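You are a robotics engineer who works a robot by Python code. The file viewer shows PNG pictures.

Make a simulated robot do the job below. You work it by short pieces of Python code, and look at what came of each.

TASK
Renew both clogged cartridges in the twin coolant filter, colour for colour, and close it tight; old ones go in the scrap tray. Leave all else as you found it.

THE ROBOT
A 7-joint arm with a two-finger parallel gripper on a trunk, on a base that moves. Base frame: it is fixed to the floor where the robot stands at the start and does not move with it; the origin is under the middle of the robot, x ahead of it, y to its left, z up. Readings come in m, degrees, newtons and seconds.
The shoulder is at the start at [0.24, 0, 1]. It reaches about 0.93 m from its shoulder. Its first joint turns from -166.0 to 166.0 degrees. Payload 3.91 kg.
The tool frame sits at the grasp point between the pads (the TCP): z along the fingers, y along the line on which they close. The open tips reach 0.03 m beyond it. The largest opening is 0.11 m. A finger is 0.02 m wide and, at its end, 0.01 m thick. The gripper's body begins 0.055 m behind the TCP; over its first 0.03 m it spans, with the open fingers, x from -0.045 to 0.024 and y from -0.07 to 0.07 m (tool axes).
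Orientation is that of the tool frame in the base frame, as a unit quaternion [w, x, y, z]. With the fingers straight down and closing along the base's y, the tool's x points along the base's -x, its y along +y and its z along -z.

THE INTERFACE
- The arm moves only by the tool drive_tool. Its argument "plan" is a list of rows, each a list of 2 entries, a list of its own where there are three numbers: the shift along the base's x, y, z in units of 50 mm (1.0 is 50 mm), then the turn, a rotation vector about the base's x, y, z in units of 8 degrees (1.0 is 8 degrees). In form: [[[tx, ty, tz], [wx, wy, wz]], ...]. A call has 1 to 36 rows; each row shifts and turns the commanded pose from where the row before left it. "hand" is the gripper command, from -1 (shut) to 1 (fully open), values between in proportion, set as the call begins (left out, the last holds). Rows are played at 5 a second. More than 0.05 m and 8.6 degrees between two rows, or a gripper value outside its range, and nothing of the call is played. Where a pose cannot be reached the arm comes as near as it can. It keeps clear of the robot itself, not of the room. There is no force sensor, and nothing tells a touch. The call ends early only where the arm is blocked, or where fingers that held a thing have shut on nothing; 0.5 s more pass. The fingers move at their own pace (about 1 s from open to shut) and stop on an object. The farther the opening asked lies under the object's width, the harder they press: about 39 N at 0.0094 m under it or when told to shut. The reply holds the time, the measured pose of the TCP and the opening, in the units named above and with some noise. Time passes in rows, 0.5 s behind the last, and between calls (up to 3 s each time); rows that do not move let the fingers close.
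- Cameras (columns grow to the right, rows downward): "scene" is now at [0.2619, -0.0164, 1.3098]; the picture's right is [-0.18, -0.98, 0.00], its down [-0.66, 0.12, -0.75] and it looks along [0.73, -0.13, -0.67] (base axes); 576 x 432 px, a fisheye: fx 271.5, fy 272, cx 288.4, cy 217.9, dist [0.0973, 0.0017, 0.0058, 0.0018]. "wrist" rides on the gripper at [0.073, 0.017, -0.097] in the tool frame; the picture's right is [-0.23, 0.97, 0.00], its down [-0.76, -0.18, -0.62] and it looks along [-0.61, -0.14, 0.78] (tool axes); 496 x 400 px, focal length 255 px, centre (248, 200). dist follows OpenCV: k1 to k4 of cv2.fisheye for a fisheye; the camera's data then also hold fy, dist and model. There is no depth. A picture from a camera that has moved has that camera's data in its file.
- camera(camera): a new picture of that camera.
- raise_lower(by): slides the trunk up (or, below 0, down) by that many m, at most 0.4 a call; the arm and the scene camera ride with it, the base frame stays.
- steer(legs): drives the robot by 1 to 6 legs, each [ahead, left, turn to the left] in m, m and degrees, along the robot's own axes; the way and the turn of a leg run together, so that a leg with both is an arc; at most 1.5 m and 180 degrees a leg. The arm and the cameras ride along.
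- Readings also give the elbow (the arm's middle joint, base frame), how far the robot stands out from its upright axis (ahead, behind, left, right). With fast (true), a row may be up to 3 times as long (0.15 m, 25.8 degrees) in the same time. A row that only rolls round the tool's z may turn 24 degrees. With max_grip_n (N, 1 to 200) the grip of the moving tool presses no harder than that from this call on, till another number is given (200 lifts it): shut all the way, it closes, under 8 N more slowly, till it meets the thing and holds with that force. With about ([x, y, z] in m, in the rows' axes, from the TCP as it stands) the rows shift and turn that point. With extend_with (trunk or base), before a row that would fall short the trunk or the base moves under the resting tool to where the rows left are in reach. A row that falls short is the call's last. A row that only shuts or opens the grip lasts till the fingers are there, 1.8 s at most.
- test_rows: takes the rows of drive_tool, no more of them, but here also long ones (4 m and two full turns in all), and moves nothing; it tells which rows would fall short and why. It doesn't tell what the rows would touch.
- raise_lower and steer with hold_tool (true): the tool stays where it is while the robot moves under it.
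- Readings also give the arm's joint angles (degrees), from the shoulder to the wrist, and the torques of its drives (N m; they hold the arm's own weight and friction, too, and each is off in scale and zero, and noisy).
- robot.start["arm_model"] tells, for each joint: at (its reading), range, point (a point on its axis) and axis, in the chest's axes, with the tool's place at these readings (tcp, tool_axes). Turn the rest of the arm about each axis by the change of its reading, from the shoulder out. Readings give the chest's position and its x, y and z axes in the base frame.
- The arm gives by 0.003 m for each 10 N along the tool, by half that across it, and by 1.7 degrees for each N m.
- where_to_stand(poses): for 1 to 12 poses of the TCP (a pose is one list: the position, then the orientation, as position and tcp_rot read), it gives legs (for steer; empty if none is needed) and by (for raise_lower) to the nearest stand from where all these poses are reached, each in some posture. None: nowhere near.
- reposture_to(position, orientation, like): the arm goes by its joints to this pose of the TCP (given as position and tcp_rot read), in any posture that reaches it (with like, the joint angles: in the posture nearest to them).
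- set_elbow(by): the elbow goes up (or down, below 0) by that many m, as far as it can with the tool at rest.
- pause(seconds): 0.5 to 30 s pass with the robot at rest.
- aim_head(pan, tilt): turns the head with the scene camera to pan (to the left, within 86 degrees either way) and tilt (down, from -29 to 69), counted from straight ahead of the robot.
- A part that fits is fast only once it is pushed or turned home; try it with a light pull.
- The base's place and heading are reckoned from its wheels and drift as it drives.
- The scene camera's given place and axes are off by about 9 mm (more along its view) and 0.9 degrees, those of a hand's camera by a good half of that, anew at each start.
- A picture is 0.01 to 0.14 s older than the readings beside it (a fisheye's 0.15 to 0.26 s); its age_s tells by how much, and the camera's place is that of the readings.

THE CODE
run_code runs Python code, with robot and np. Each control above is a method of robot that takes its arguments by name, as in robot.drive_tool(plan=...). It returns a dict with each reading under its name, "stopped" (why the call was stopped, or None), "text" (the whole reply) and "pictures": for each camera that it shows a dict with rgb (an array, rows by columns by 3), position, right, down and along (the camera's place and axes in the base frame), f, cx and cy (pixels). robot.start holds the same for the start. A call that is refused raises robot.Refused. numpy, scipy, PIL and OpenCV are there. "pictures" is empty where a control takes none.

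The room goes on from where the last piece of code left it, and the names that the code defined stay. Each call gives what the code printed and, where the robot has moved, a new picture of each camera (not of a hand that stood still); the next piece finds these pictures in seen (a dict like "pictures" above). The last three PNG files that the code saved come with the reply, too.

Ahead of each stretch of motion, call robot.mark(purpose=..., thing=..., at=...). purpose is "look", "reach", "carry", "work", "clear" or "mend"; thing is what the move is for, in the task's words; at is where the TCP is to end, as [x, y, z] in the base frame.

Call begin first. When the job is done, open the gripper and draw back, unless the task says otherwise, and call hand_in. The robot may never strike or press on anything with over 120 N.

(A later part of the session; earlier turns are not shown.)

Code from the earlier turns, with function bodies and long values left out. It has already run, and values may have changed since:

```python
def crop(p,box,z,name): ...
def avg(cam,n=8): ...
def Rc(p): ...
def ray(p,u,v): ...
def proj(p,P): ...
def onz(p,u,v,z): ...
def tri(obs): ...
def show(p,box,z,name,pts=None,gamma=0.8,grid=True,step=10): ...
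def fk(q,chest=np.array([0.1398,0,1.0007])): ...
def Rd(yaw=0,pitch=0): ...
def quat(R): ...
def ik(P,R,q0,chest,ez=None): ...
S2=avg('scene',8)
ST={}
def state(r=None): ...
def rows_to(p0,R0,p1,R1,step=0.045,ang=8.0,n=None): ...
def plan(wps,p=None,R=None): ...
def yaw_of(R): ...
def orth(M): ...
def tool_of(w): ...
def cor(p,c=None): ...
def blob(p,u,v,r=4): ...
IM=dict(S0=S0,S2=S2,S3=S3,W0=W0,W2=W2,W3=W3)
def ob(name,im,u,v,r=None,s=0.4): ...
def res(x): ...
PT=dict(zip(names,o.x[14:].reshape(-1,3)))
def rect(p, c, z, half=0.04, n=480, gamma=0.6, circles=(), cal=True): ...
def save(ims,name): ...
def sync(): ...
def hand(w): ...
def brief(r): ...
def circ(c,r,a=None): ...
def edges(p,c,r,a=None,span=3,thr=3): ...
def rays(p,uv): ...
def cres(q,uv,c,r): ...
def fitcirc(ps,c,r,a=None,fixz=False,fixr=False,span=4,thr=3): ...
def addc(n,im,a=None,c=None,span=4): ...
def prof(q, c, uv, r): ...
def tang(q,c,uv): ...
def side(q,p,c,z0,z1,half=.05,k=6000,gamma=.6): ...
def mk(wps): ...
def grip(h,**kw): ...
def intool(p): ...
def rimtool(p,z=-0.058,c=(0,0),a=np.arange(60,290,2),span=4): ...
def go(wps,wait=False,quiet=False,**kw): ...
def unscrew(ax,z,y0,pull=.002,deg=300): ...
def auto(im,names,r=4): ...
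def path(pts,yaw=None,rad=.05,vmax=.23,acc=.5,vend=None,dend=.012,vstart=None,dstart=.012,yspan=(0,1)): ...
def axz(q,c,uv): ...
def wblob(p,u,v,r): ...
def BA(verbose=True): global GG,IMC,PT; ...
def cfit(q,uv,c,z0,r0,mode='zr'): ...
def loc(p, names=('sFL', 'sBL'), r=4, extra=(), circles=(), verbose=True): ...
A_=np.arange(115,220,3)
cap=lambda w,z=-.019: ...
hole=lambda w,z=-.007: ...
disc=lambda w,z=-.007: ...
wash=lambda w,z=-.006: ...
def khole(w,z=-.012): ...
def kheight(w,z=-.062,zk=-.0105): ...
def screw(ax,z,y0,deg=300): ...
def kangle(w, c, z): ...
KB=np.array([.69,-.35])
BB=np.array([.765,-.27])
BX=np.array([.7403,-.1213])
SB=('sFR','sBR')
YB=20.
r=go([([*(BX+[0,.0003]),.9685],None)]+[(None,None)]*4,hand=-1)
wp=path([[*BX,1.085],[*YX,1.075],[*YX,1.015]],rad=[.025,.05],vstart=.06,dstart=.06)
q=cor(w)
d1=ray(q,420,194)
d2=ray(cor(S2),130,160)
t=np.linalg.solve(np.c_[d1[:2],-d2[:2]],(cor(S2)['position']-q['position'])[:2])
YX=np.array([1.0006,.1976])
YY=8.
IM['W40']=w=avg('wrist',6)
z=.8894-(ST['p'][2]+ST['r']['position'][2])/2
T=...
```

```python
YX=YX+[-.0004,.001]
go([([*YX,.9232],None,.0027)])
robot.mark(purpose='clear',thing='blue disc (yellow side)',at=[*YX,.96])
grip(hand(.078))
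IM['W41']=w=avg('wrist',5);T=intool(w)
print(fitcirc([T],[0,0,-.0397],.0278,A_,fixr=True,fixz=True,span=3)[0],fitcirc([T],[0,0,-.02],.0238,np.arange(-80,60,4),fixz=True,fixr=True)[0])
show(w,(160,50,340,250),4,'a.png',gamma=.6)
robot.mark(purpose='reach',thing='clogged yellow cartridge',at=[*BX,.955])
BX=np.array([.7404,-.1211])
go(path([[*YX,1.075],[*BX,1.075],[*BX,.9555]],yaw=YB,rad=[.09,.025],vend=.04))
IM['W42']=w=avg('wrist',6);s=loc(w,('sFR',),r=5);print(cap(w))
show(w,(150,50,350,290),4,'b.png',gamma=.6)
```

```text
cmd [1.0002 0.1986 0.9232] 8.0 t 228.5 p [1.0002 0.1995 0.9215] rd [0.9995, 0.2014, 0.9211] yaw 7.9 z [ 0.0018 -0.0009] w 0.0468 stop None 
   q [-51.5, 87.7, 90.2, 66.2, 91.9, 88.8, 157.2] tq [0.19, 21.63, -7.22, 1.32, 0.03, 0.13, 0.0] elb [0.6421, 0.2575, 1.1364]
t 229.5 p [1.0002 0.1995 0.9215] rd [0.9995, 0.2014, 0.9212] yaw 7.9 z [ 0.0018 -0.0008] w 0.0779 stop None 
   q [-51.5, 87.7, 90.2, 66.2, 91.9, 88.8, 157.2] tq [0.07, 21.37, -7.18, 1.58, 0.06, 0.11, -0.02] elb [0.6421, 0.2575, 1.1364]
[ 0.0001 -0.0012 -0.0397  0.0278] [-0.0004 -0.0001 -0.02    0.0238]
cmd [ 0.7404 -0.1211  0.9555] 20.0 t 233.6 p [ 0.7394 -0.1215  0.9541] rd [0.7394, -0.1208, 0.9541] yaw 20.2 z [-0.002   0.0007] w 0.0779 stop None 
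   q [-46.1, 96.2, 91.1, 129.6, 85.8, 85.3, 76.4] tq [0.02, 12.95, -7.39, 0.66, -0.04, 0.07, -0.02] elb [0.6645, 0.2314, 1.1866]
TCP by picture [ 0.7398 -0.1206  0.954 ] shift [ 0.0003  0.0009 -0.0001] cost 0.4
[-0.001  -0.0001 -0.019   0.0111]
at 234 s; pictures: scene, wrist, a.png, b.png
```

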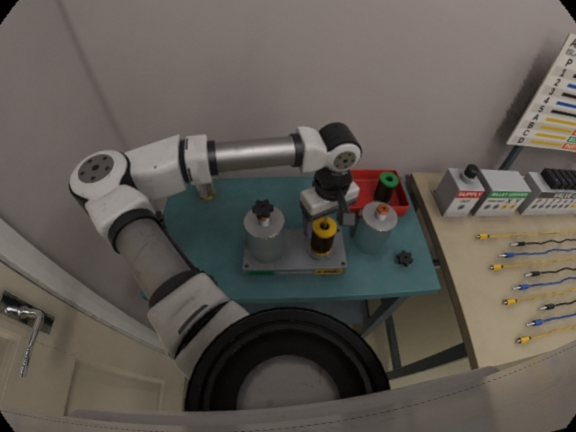

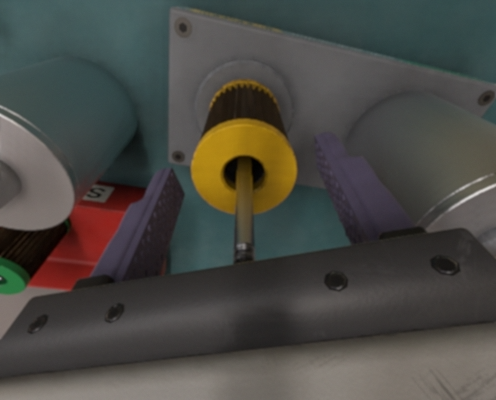

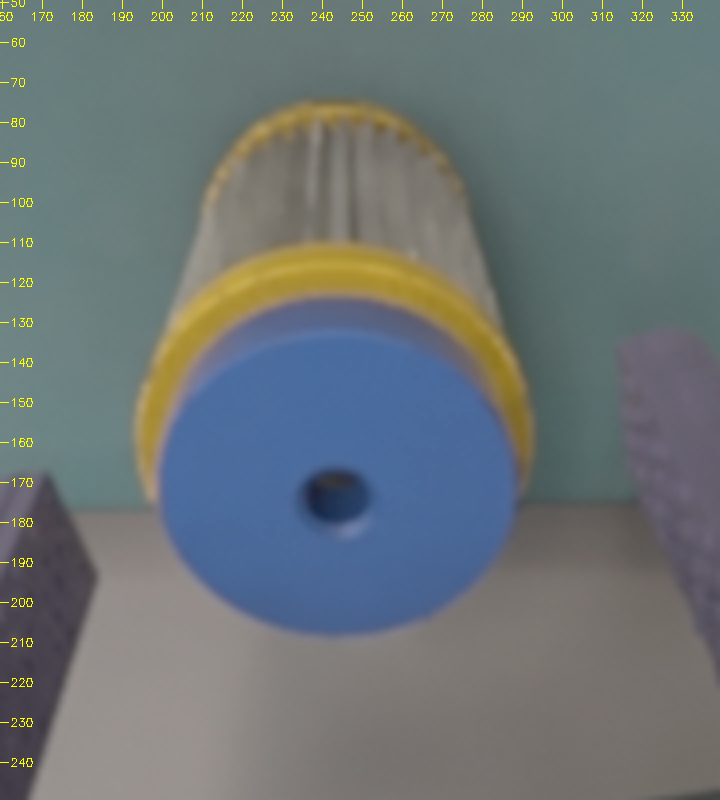

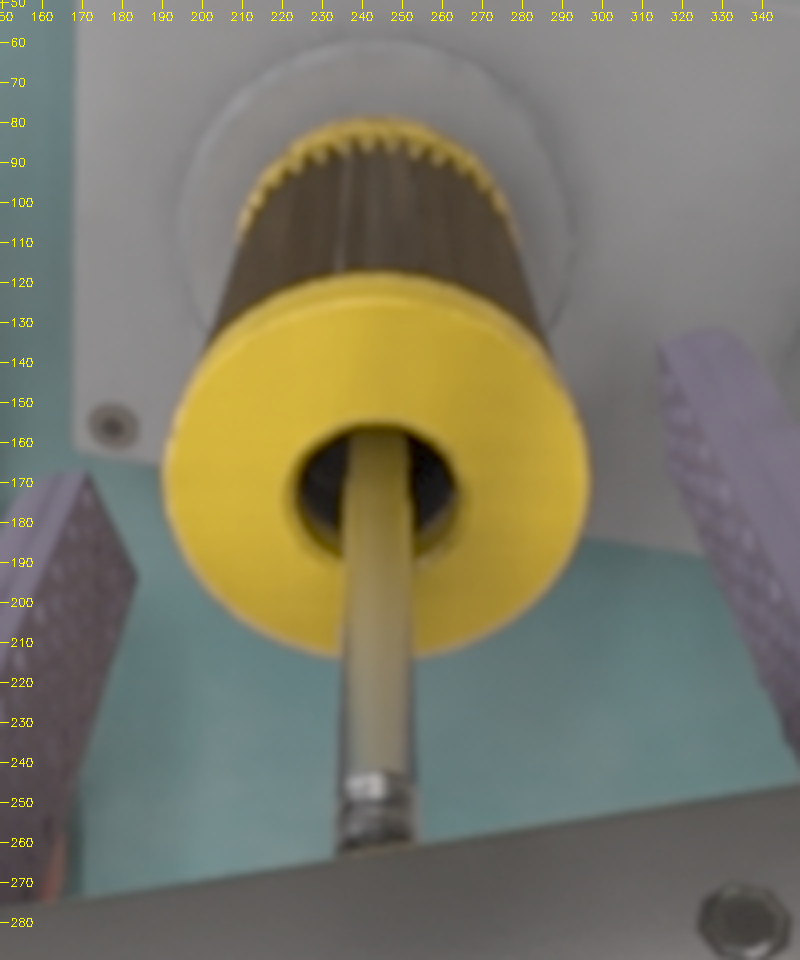

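```python
r=grip(-1);assert .05<r['grip_width']<.058
T2=np.array([.92,-.268])
robot.mark(purpose='carry',thing='clogged yellow cartridge',at=[*T2,.915])
wp=path([[*BX,1.16],[*T2,1.14],[*T2,.9152]],yaw=78,rad=[.03,.09],vstart=.03,dstart=.012,vend=.025,yspan=(.3,.8))
t=robot.test_rows(plan=mk(wp)[0])['text'];assert 'every row' in t,t
go(wp)
w=avg('wrist',5);print(cap(w));S=avg('scene',6)
show(S,(240,120,440,290),5,'a.png',gamma=.6)
```

```text
t 234.9 p [ 0.7395 -0.1215  0.9539] rd [0.7394, -0.1208, 0.9539] yaw 20.2 z [-0.0018  0.0005] w 0.0547 stop None 
   q [-46.1, 96.2, 91.1, 129.6, 85.8, 85.3, 76.4] tq [0.04, 12.92, -7.13, 0.59, 0.02, 0.08, -0.01] elb [0.6645, 0.2314, 1.1866]
cmd [ 0.92   -0.268   0.9152] 78.0 t 239.2 p [ 0.9209 -0.2675  0.9138] rd [0.9195, -0.2681, 0.9138] yaw 78.1 z [-0.0011 -0.0014] w 0.0547 stop None 
   q [-12.8, 96.7, 102.4, 80.8, 81.1, 78.8, 35.5] tq [-0.25, 20.45, -7.68, 0.05, 0.12, 0.01, -0.08] elb [0.7465, 0.0455, 1.1819]
[-0.001   0.     -0.019   0.0111]
at 239 s; pictures: scene, wrist, a.png
```

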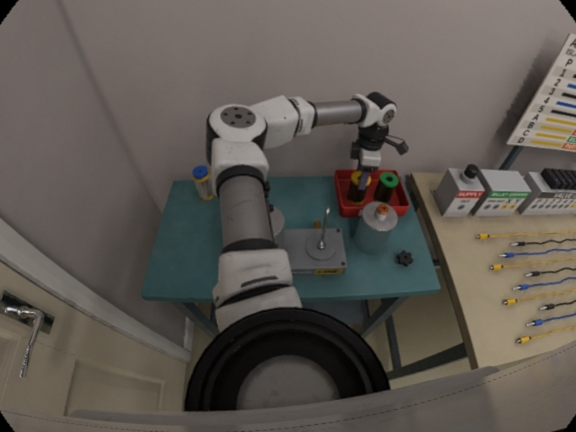

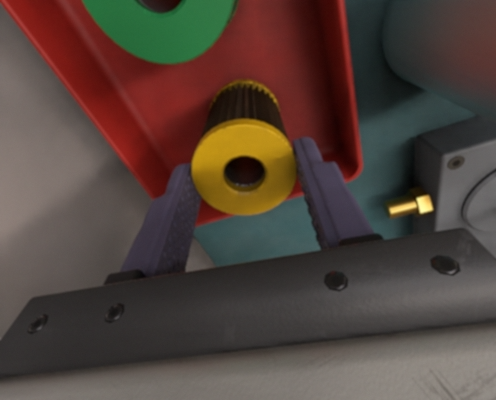

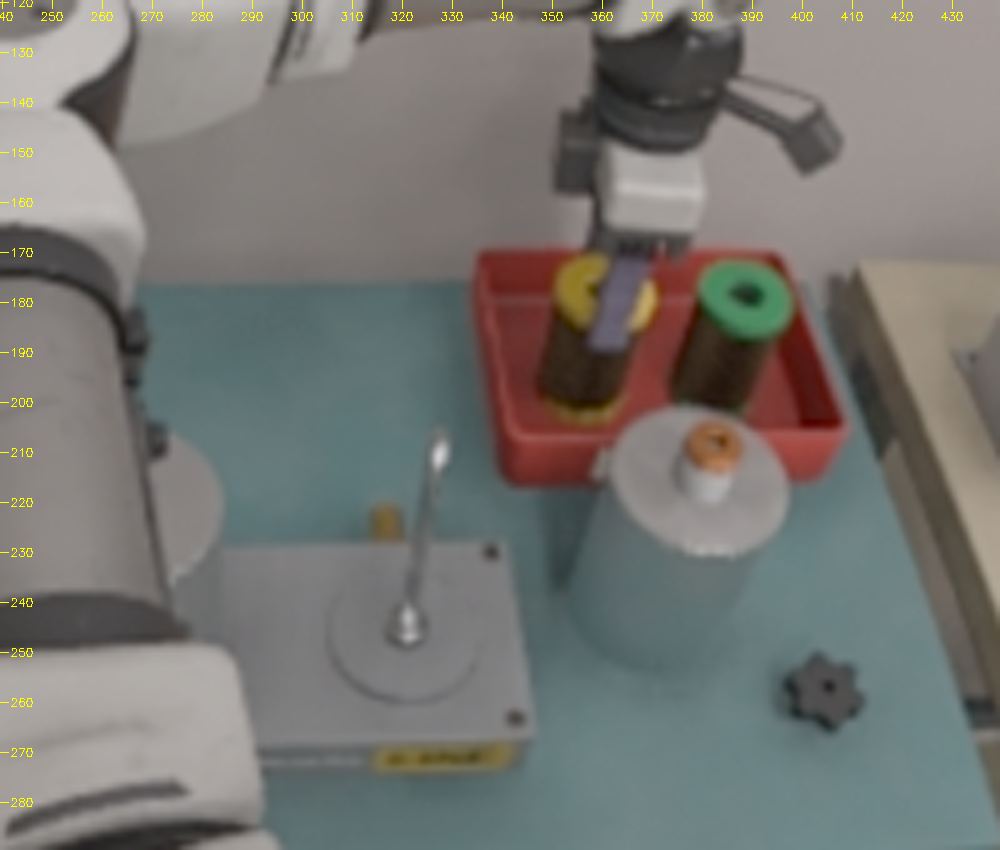

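```python
robot.mark(purpose='clear',thing='clogged yellow cartridge',at=[*T2,.96])
grip(hand(.078));w=avg('wrist',3);print(cap(w))
YX=np.array([1.0004,.198])
robot.mark(purpose='reach',thing='new yellow cartridge',at=[*YX,.910])
wp=path([[*T2,1.0],[*YX,.99],[*YX,.9105]],yaw=YY,rad=[.04,.025],vend=.04,yspan=(.15,.7))
t=robot.test_rows(plan=mk(wp)[0])['text'];assert 'every row' in t,t
go(wp)
w=avg('wrist',6);T=intool(w)
print(fitcirc([T],[0,0,-.027],.0278,A_,fixr=True,fixz=True,span=4)[0::2],fitcirc([T],[0,0,-.0075],.0238,np.arange(-80,60,4),fixz=True,fixr=True)[0])
show(w,(150,50,350,290),4,'b.png',gamma=.6)
```

```text
t 240.0 p [ 0.9196 -0.2664  0.9143] rd [0.9203, -0.2661, 0.9129] yaw 78.1 z [-0.0032 -0.0021] w 0.0779 stop None 
   q [-13.0, 96.7, 102.4, 80.9, 81.1, 78.8, 35.5] tq [0.15, 19.89, -7.77, -0.23, -0.01, 0.11, -0.03] elb [0.7476, 0.0433, 1.1826]
[-0.0012  0.     -0.019   0.0111]
cmd [1.0004 0.198  0.9105] 8.0 t 244.1 p [1.0001 0.1985 0.9089] rd [0.9994, 0.1991, 0.9088] yaw 8.2 z [-0.0017 -0.0027] w 0.0779 stop None 
   q [-50.9, 91.2, 97.7, 65.6, 85.5, 83.6, 157.3] tq [0.0, 21.4, -7.05, 0.59, 0.03, 0.09, -0.04] elb [0.6463, 0.2549, 1.1519]
(array([-0.0004, -0.0014, -0.027 ,  0.0278]), np.float64(0.1797455966935828)) [-0.0008 -0.0006 -0.0075  0.0238]
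at 244 s; pictures: scene, wrist, b.png
```

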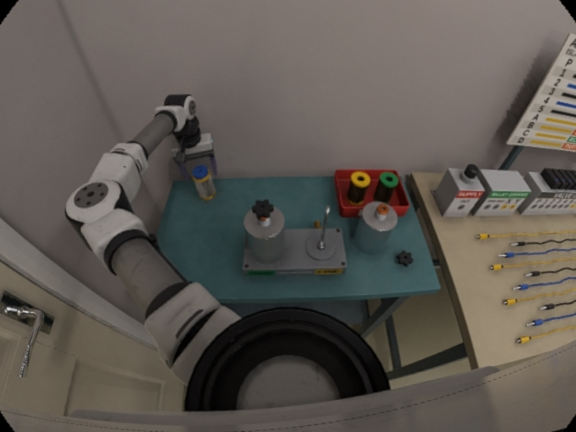

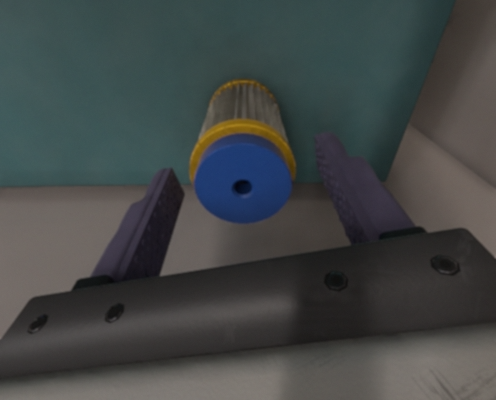

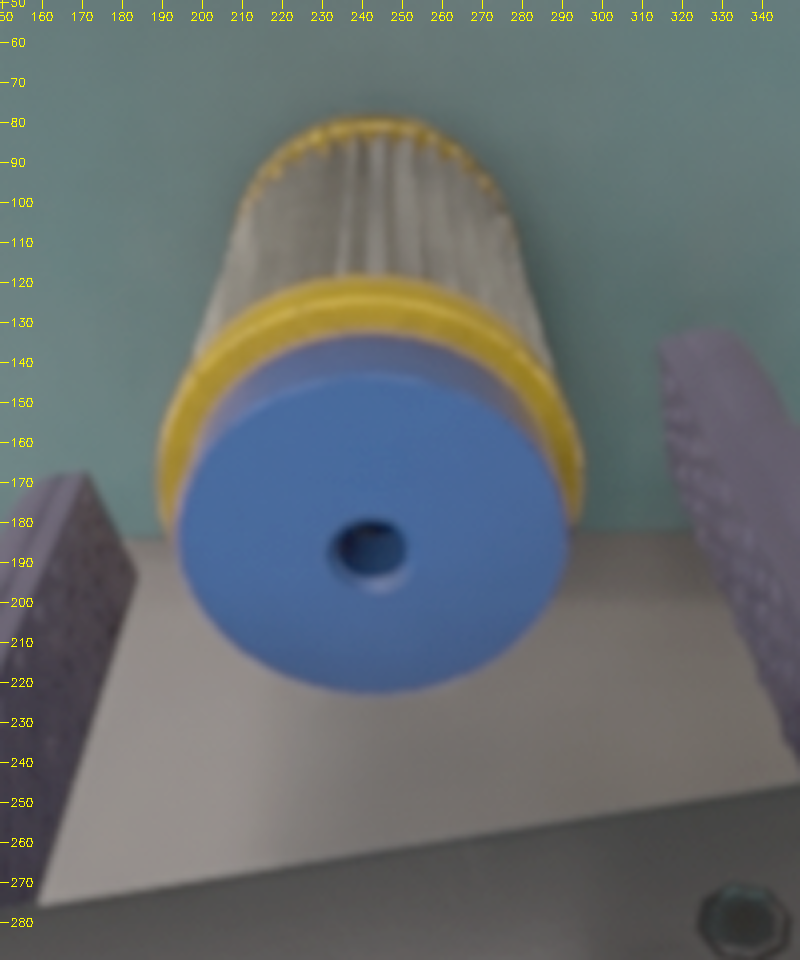

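```python
YX=YX+[0,-.0007]
r=go([([*YX,.9103],None)]+[(None,None)]*4,hand=-1);assert .05<r['grip_width']<.058
robot.mark(purpose='carry',thing='new yellow cartridge',at=[*BX,.954])
wp=path([[YX[0]-.008,YX[1]-.008,1.155],[*BX,1.157],[*BX,1.124]],yaw=YB,rad=[.13,.025],vmax=.2,acc=.35,yspan=(.25,.85))
t=robot.test_rows(plan=mk(wp)[0])['text'];assert 'every row' in t,t
go(wp)
w=avg('wrist',6);T=intool(w);s=loc(w,('sFR','sFL'),r=3)
print(fitcirc([T],[0,0,-.027],.0278,A_,fixr=True,fixz=True,span=4)[0],fitcirc([T],[0,0,-.107],.0278,A_,fixr=True,fixz=True,span=2)[0],fitcirc([T],[0,0,-.0075],.0238,np.arange(-80,60,4),fixz=True,fixr=True)[0])
show(w,(150,0,350,240),4,'b.png',gamma=.6)
```

```text
cmd [1.0004 0.1973 0.9103] 8.0 t 245.8 p [1.0006 0.1985 0.908 ] rd [1.0014, 0.1988, 0.9091] yaw 8.3 z [-0.0006 -0.0032] w 0.0549 stop None 
   q [-50.9, 91.2, 97.7, 65.7, 85.5, 83.5, 157.2] tq [-0.03, 21.6, -7.26, 0.58, 0.01, 0.1, -0.03] elb [0.6463, 0.2549, 1.1519]
cmd [ 0.7404 -0.1211  1.124 ] 20.0 t 250.0 p [ 0.74   -0.1206  1.1227] rd [0.741, -0.1195, 1.1215] yaw 20.1 z [0.002  0.0045] w 0.0549 stop None 
   q [-48.0, 110.4, 71.0, 122.2, 62.9, 94.4, 81.2] tq [-0.11, 12.65, -7.52, -2.32, -0.06, 0.02, -0.08] elb [0.6373, 0.2246, 1.2835]
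TCP by picture [ 0.7398 -0.1202  1.1218] shift [-0.0002  0.0004 -0.0009] cost 1.3
[ 0.     -0.0004 -0.027   0.0278] [-0.0006  0.     -0.107   0.0278] [-0.0002  0.0004 -0.0075  0.0238]
at 250 s; pictures: scene, wrist, b.png
```

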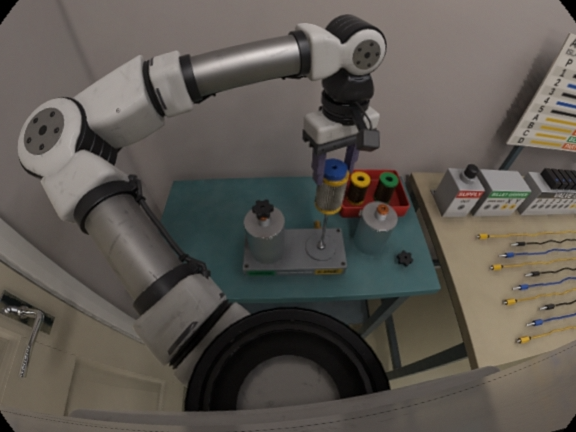

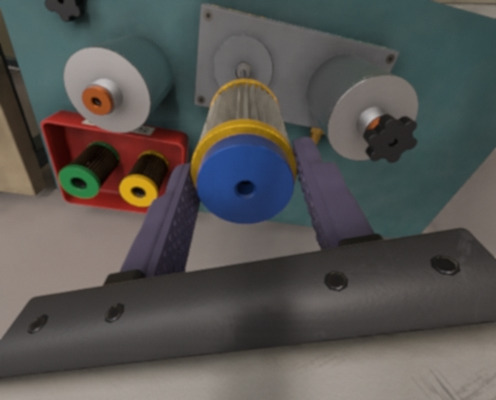

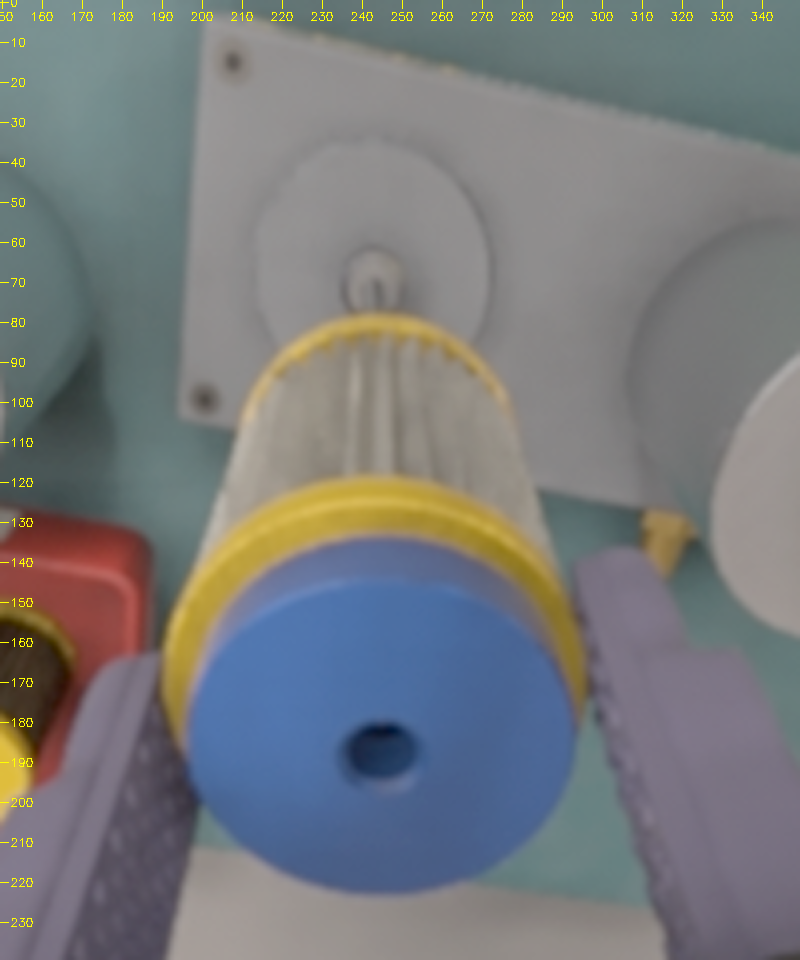

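```python
BXc=BX+[.0005,-.0007]
go(path([[*BXc,1.11],[*BXc,1.012]],vmax=.12,acc=.3,vend=.02,dend=.018))
w=avg('wrist',6);T=intool(w);s=loc(w,('sFR','sFL'))
print(fitcirc([T],[0,0,-.0075],.0238,np.arange(-80,60,4),fixz=True,fixr=True)[0::2])
show(w,(150,50,350,290),4,'b.png',gamma=.6)
```

```text
cmd [ 0.7409 -0.1218  1.012 ] 20.0 t 252.5 p [ 0.7405 -0.1206  1.0103] rd [0.7404, -0.1205, 1.0099] yaw 19.9 z [0.0023 0.0047] w 0.0549 stop None 
   q [-46.9, 103.6, 85.0, 128.7, 76.5, 85.6, 78.1] tq [-0.37, 12.44, -7.5, -0.71, 0.08, 0.02, -0.07] elb [0.654, 0.2317, 1.2376]
TCP by picture [ 0.7401 -0.121   1.0103] shift [-0.0004 -0.0003  0.    ] cost 0.2
(array([-0.0004,  0.0003, -0.0075,  0.0238]), np.float64(0.12372807537362585))
at 253 s; pictures: scene, wrist, b.png
```

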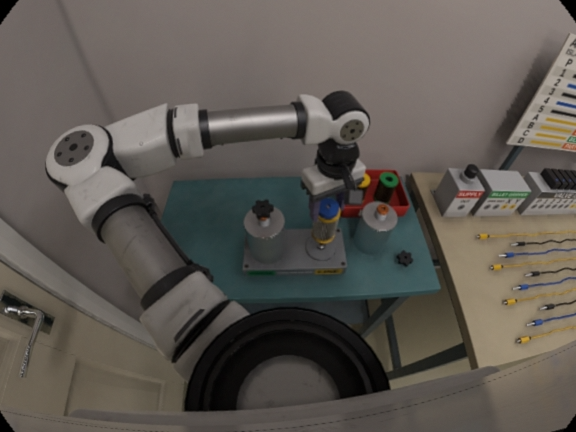

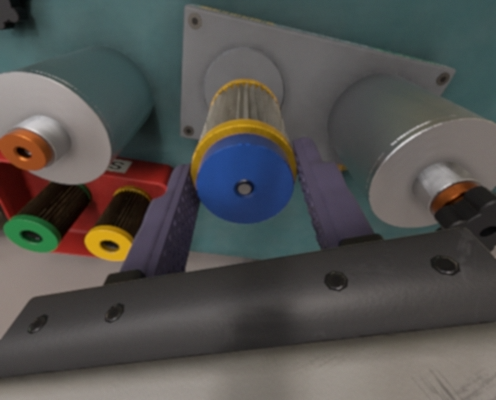

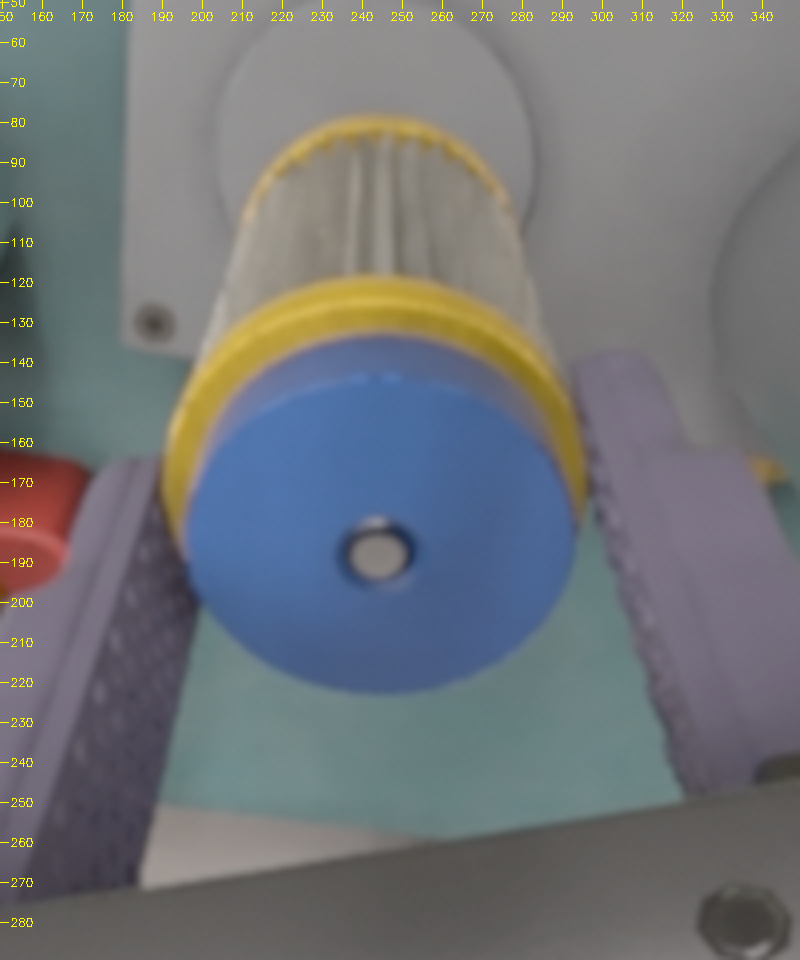

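```python
go(path([[*BXc,.9528]],vmax=.1,acc=.3,vend=.02,dend=.018))
w=avg('wrist',6);s=loc(w,('sFR','sBR'),r=5)
Aw=A_+YB
print('new cap',fitcirc([s],[*PT['rimB'][:2],.9265],.0278,Aw,fixr=True,fixz=True,span=3)[0],'old cap',fitcirc([loc(IM['W42'],('sFR','sBR'),r=5)],[*PT['rimB'][:2],.9265],.0278,Aw,fixr=True,fixz=True,span=3)[0])
show(w,(150,50,350,290),4,'b.png',gamma=.6)
```

```text
cmd [ 0.7409 -0.1218  0.9528] 20.0 t 254.6 p [ 0.7406 -0.121   0.9541] rd [0.7415, -0.1201, 0.9539] yaw 20.0 z [0.0008 0.0018] w 0.0549 stop None 
   q [-45.9, 99.9, 93.1, 129.6, 84.3, 81.4, 76.8] tq [-0.27, 11.78, -5.66, 0.5, 0.09, -0.07, -0.07] elb [0.6628, 0.2312, 1.2102]
TCP by picture [ 0.7404 -0.1205  0.9535] shift [-0.0002  0.0005 -0.0006] cost 0.5
TCP by picture [ 0.7398 -0.1207  0.9538] shift [ 0.0003  0.0009 -0.0003] cost 0.4
new cap [ 0.7406 -0.1208  0.9265  0.0278] old cap [ 0.7396 -0.121   0.9265  0.0278]
at 255 s; pictures: scene, wrist, b.png
```

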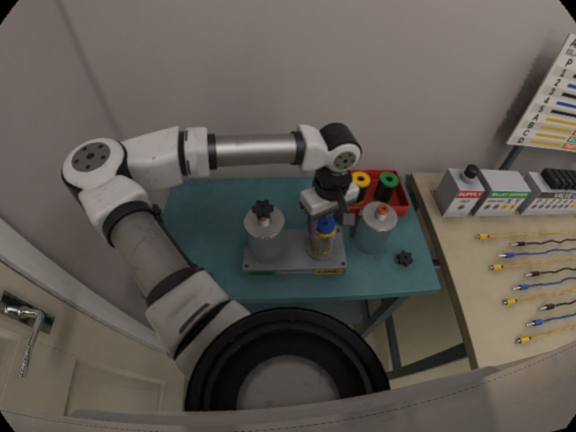

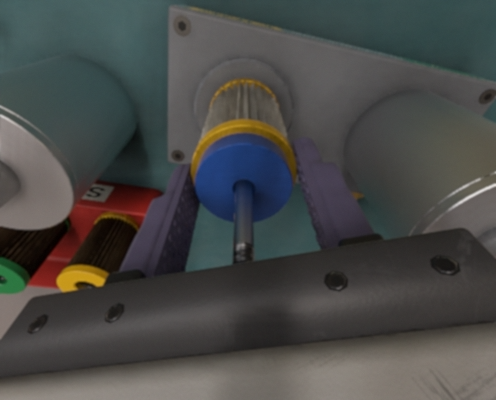

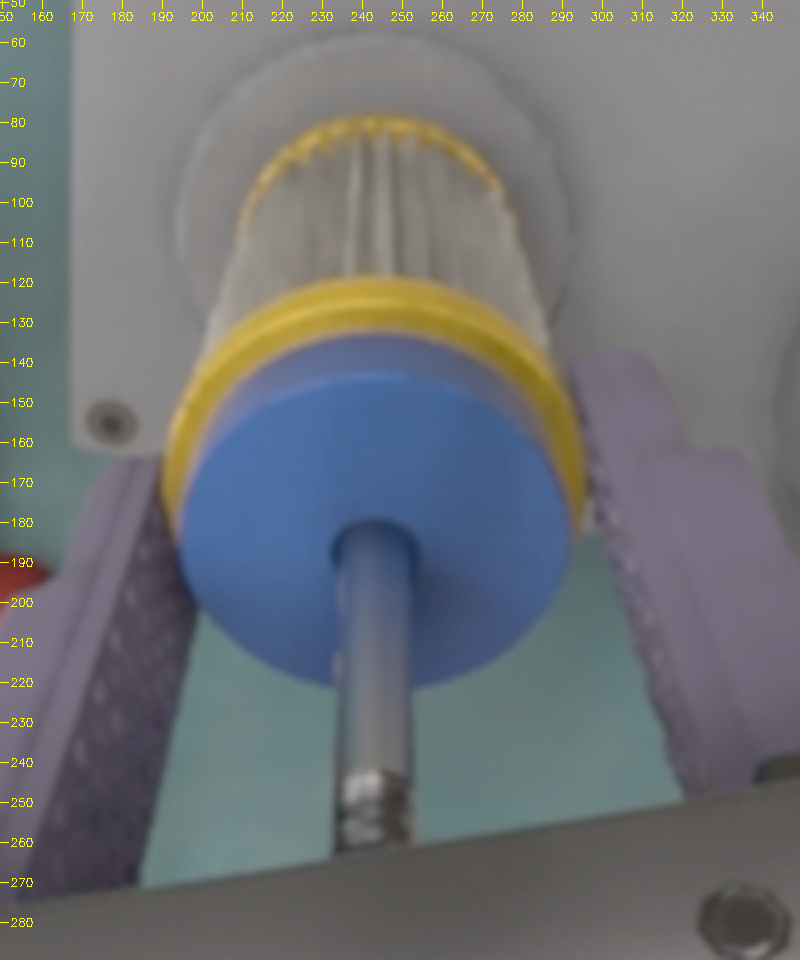

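```python
robot.mark(purpose='clear',thing='new yellow cartridge',at=[*BX,1.05])
go([([*BXc,.955],None),(None,None)],hand=hand(.070),quiet=True)
BBp=BB+[.0003,.0008]
robot.mark(purpose='reach',thing='filter bowl (yellow side)',at=[*BBp,.955])
go(path([[*BXc,1.068],[*BBp,1.062],[*BBp,.955]],yaw=85.4,rad=[.025,.06],vend=.04,yspan=(.25,.85)))
w=avg('wrist',6);print(rimtool(w,z=-.034,a=np.arange(110,250,2)));S=avg('scene',6)
wo=lambda w,z=-.006:fitcirc([intool(w)],[0,0,z],.0138,np.arange(-90,66,4),fixz=True,fixr=True,span=3)[0]
print(wo(w),wo(IM['W35']),wo(IM['W16']))
show(w,(130,20,370,260),4,'b.png',gamma=.6);show(S,(270,160,420,280),6,'a.png',gamma=.6)
```

```text
cmd [ 0.7653 -0.2692  0.955 ] 85.4 t 258.4 p [ 0.7651 -0.2683  0.9527] rd [0.7646, -0.2687, 0.9538] yaw 85.3 z [0.0009 0.0033] w 0.07 stop None 
   q [-19.6, 105.3, 99.0, 112.2, 78.9, 76.3, 4.5] tq [-0.13, 14.98, -7.45, -0.17, 0.12, 0.02, -0.07] elb [0.7319, 0.0817, 1.2398]
(array([-0.    , -0.0009, -0.035 ]), 66, np.float64(0.17))
[-0.0006 -0.0006 -0.006   0.0138] [ 0.0009 -0.0002 -0.006   0.0138] [-0.0002 -0.0004 -0.006   0.0138]
at 258 s; pictures: scene, wrist, b.png, a.png
```

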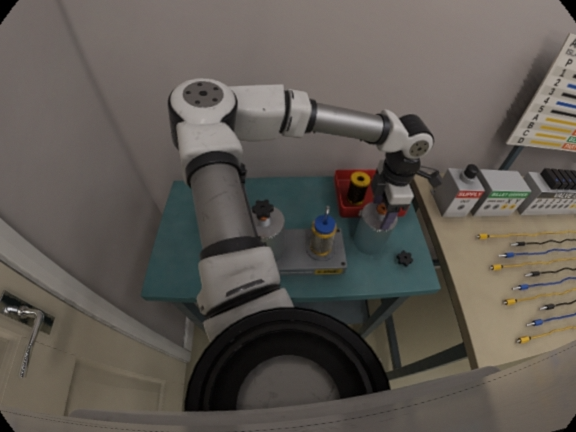

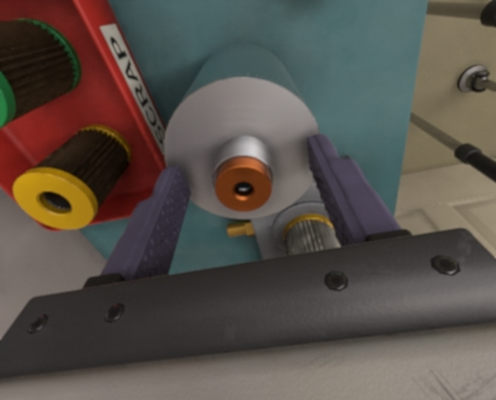

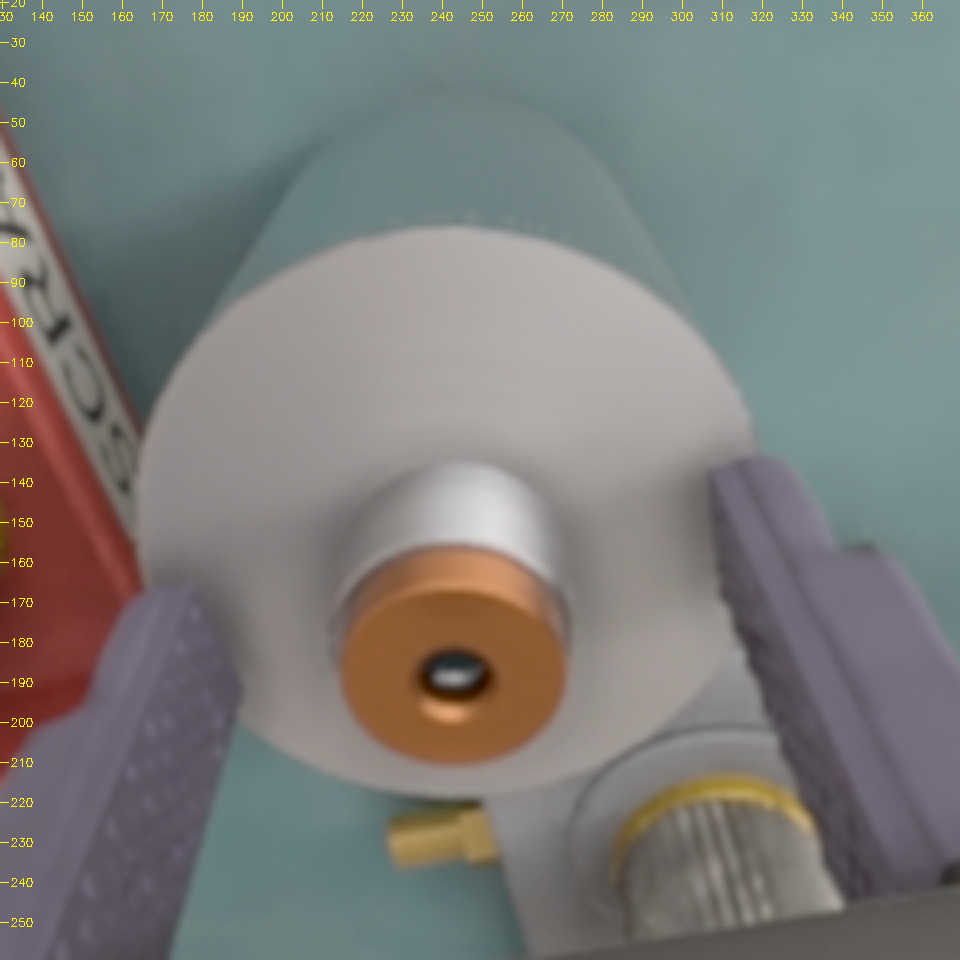

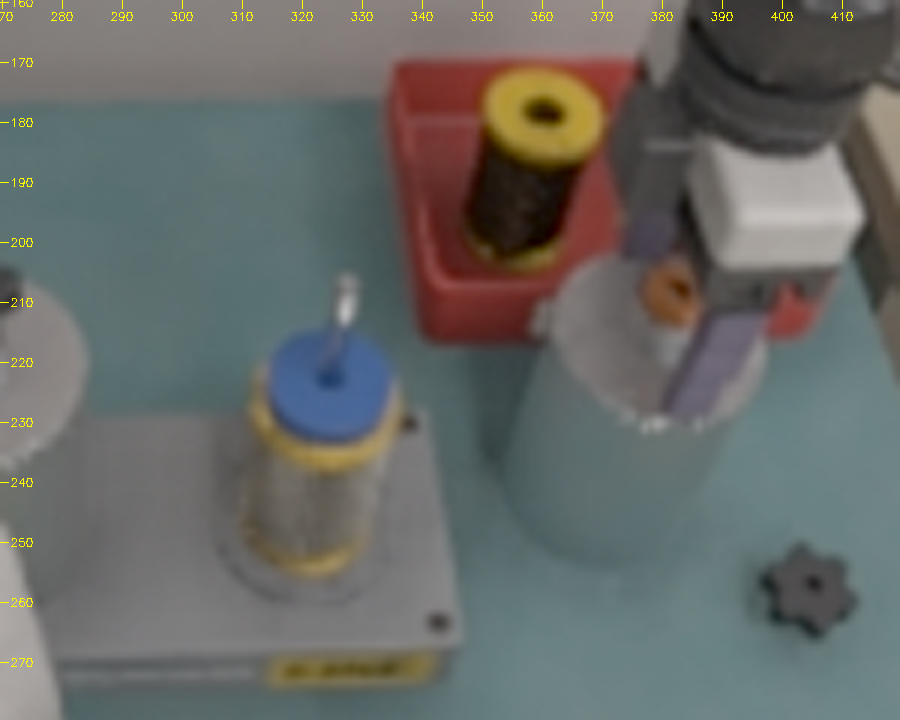

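```python
r=grip(-1);assert .028<r['grip_width']<.034
robot.mark(purpose='carry',thing='filter bowl (yellow side)',at=[*BX,.995])
go(path([[*BBp,1.198],[*BX,1.198],[*BX,1.05]],rad=[.06,.025],vmax=.18,acc=.3))
w=avg('wrist',6);s=loc(w,SB);print(wo(w),rimtool(w,z=-.034,a=np.arange(110,250,2)))
show(w,(130,0,370,260),4,'b.png',gamma=.6)
```

```text
t 259.4 p [ 0.7654 -0.2682  0.9524] rd [0.7649, -0.2686, 0.9535] yaw 85.3 z [-0.      0.0033] w 0.0313 stop None 
   q [-19.6, 105.3, 99.0, 112.2, 78.9, 76.3, 4.6] tq [0.24, 14.37, -7.66, 0.05, -0.15, 0.09, -0.04] elb [0.7319, 0.0817, 1.2398]
cmd [ 0.7404 -0.1211  1.05  ] 85.4 t 263.2 p [ 0.7419 -0.1196  1.0482] rd [0.7405, -0.1197, 1.0487] yaw 85.3 z [0.0025 0.0021] w 0.0313 stop None 
   q [-46.8, 101.6, 77.9, 127.1, 73.6, 92.6, 12.7] tq [0.0, 13.23, -8.44, -1.43, 0.11, 0.0, -0.04] elb [0.6572, 0.2317, 1.2254]
TCP by picture [ 0.7398 -0.1203  1.0478] shift [-0.0021 -0.0007 -0.0004] cost 1.9
[-0.0005  0.0001 -0.006   0.0138] (array([-0.    , -0.0005, -0.0358]), 69, np.float64(0.09))
at 263 s; pictures: scene, wrist, b.png
```

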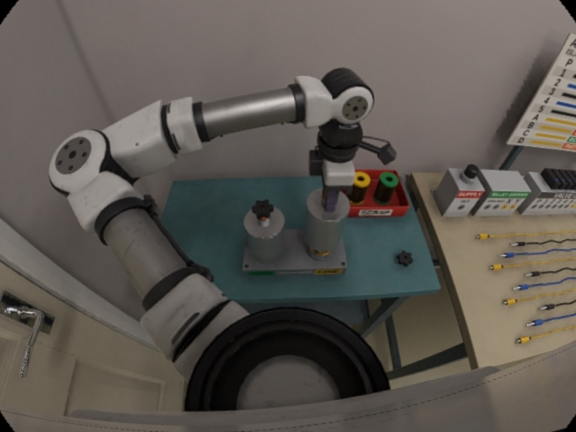

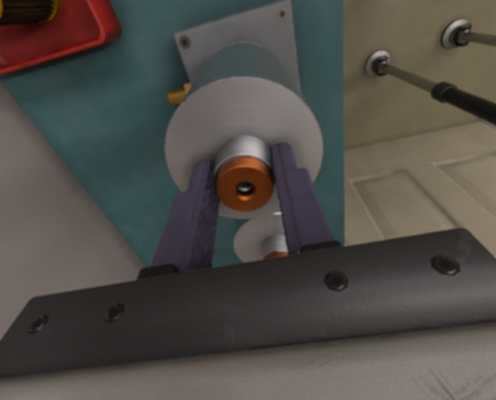

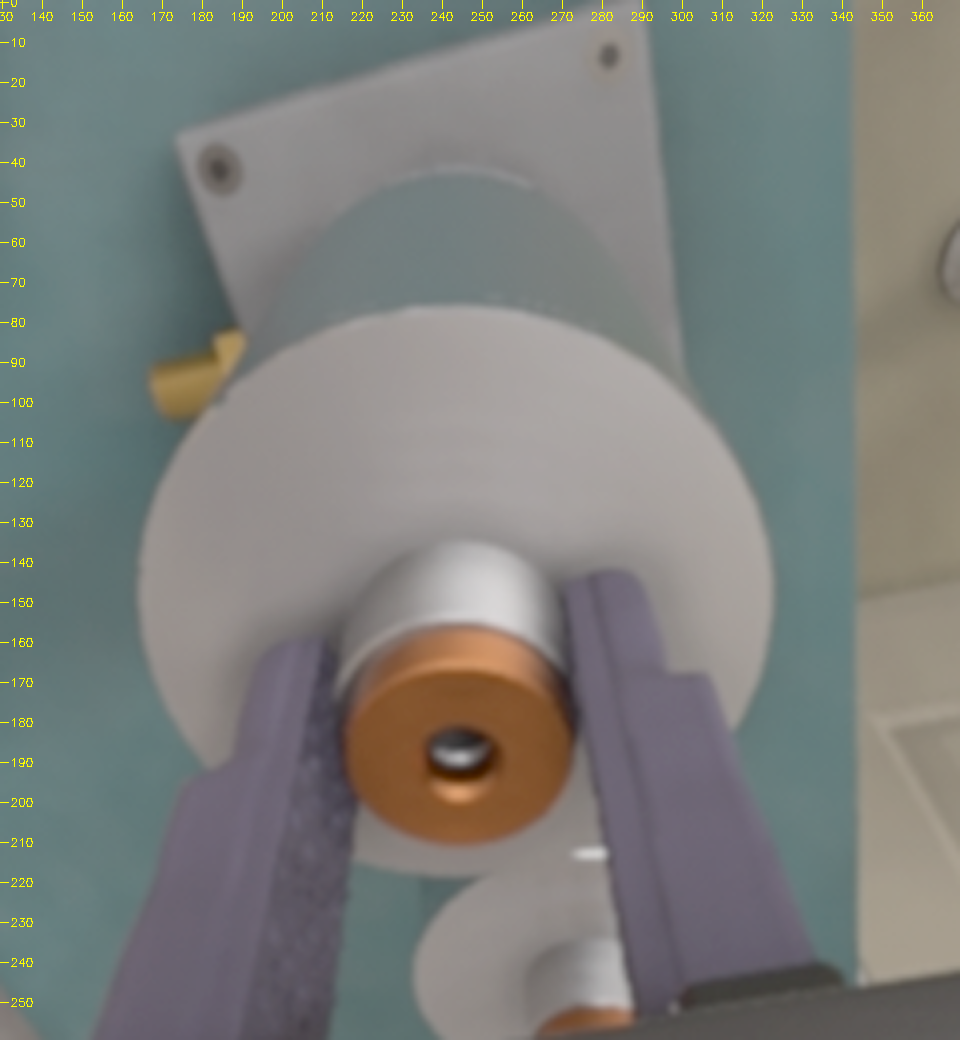

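```python
BXb=BX+[.0003,-.0004]
go([([*BXb,1.033],None,.0045)])
w=avg('wrist',4);s=loc(w,SB)
assert tool_of(s)[0][2]<1.034
go([([*BXb,1.010],None,.004)])
w=avg('wrist',4);s=loc(w,SB);print(wo(w))
show(w,(130,20,370,260),4,'b.png',gamma=.6)
```

```text
cmd [ 0.7407 -0.1215  1.033 ] 85.4 t 264.4 p [ 0.7419 -0.1207  1.0298] rd [0.7403, -0.1203, 1.0317] yaw 85.3 z [-0.0005  0.0031] w 0.0313 stop None 
   q [-46.7, 100.5, 80.2, 127.8, 75.8, 91.3, 12.4] tq [0.42, 13.04, -8.57, -1.5, 0.28, -0.01, -0.08] elb [0.6581, 0.2311, 1.2207]
TCP by picture [ 0.7409 -0.1208  1.0302] shift [-0.001  -0.0001  0.0004] cost 0.6
cmd [ 0.7407 -0.1215  1.01  ] 85.4 t 265.9 p [ 0.7404 -0.1204  1.009 ] rd [0.7402, -0.1195, 1.009] yaw 85.3 z [-0.0006  0.0018] w 0.0313 stop None 
   q [-46.6, 99.1, 83.3, 128.7, 78.7, 89.6, 12.0] tq [0.29, 13.35, -8.93, -1.18, 0.14, 0.0, -0.03] elb [0.662, 0.2293, 1.2094]
TCP by picture [ 0.7407 -0.1207  1.0082] shift [ 0.0003 -0.0003 -0.0009] cost 0.6
[-0.0004  0.0001 -0.006   0.0138]
at 266 s; pictures: scene, wrist, b.png
```

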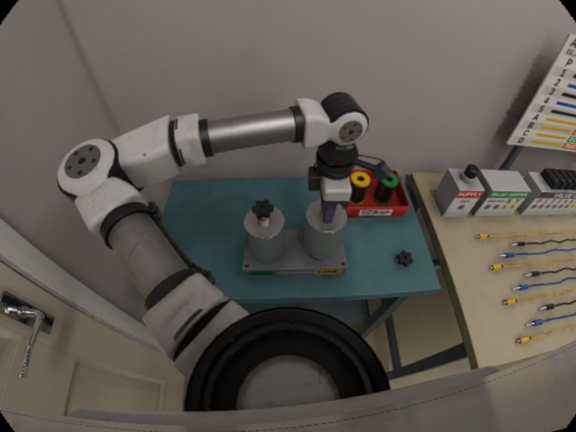

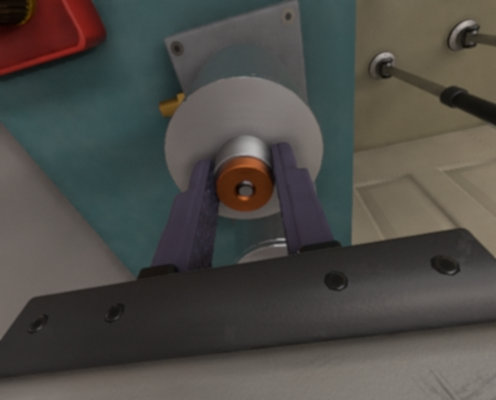

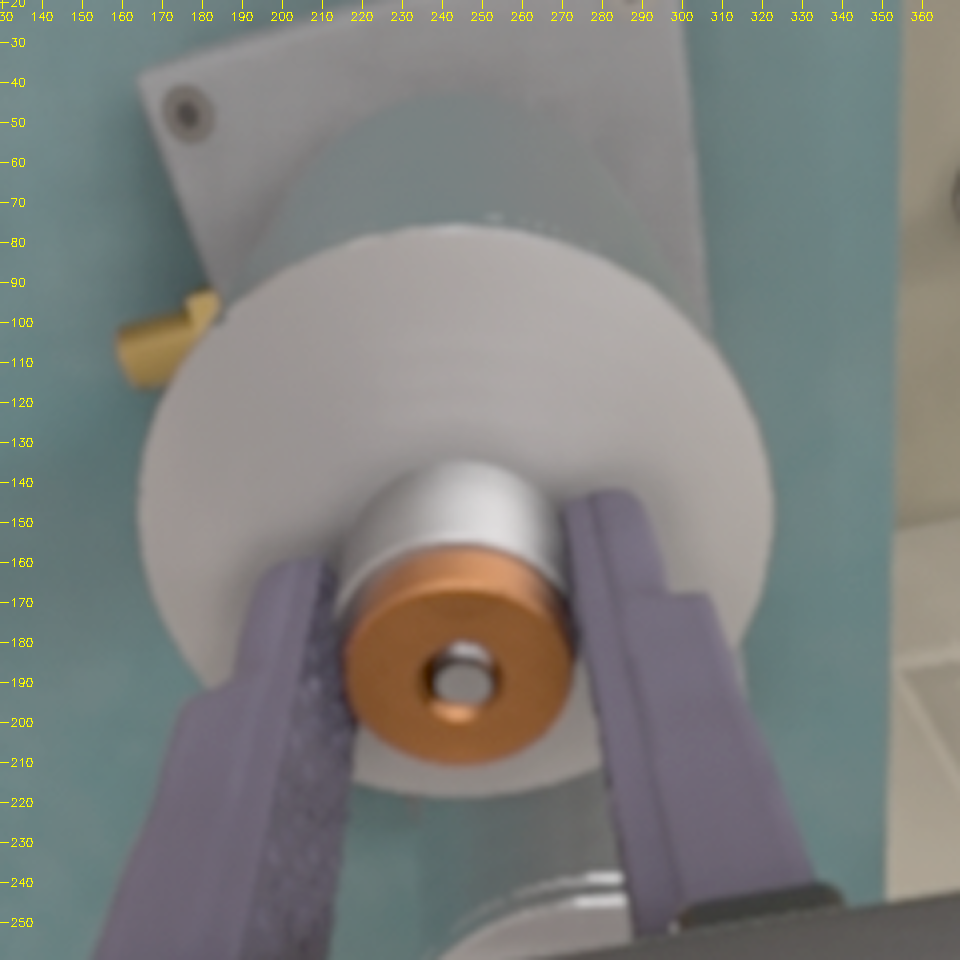

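```python
go([([BX[0],BXb[1],.9935],None,.0042)])
robot.mark(purpose='clear',thing='filter bowl (yellow side)',at=[*BX,1.05])
grip(hand(.060))
w=avg('wrist',6);s=loc(w,SB);aa=np.arange(195,335,2)
n_,b_=fitcirc([s],PT['rimB'],.0449,aa,fixr=True)[0],fitcirc([loc(IM['W33'],SB)],PT['rimB'],.0449,aa,fixr=True)[0];print('rim now',n_,'before',b_)
assert abs(n_[2]-b_[2])<.001
show(w,(130,20,370,260),3,'a.png',gamma=.6)
robot.mark(purpose='reach',thing='filter knob (yellow side)',at=[*KB,.834])
go(path([[*BX,1.068],[*KB,1.056],[*KB,.8345]],yaw=175.4,rad=[.025,.09],vend=.03,yspan=(.15,.8)))
w=avg('wrist',6);print(khole(w))
show(w,(140,60,360,260),4,'b.png',gamma=.5)
```

```text
cmd [ 0.7404 -0.1215  0.9935] 85.4 t 267.0 p [ 0.741  -0.1206  0.9932] rd [0.7413, -0.12, 0.9935] yaw 85.3 z [0.0004 0.0027] w 0.0313 stop None 
   q [-46.5, 98.2, 85.4, 129.1, 80.7, 88.5, 11.8] tq [0.55, 12.16, -7.0, -0.05, -0.07, 0.16, 0.01] elb [0.6608, 0.2327, 1.2006]
t 267.8 p [ 0.7403 -0.1207  0.9921] rd [0.7397, -0.1195, 0.9919] yaw 85.3 z [-0.0004  0.0017] w 0.0598 stop None 
   q [-46.5, 98.1, 85.6, 129.2, 80.9, 88.4, 11.7] tq [-0.25, 13.1, -7.26, 0.28, -0.02, 0.14, -0.07] elb [0.6608, 0.2327, 1.2006]
TCP by picture [ 0.7399 -0.1208  0.9917] shift [-0.0003 -0.0001 -0.0004] cost 0.3
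TCP by picture [ 0.7394 -0.1215  0.9924] shift [ 0.0006 -0.001   0.0009] cost 1.1
rim now [ 0.7405 -0.121   0.9584  0.0449] before [ 0.7403 -0.1209  0.9578  0.0449]
cmd [ 0.69   -0.35    0.8345] 175.4 t 271.7 p [ 0.6898 -0.3486  0.8332] rd [0.6897, -0.3481, 0.8333] yaw 175.2 z [-0.0005  0.0001] w 0.0598 stop None 
   q [-2.6, 95.8, 111.0, 109.8, 91.5, 68.3, -101.8] tq [-0.44, 15.51, -7.44, 1.41, 0.13, 0.03, -0.08] elb [0.7509, -0.0187, 1.1732]
(array([-0.0027,  0.001 , -0.012 ]), array([245.09, 178.55]))
at 272 s; pictures: scene, wrist, a.png, b.png
```

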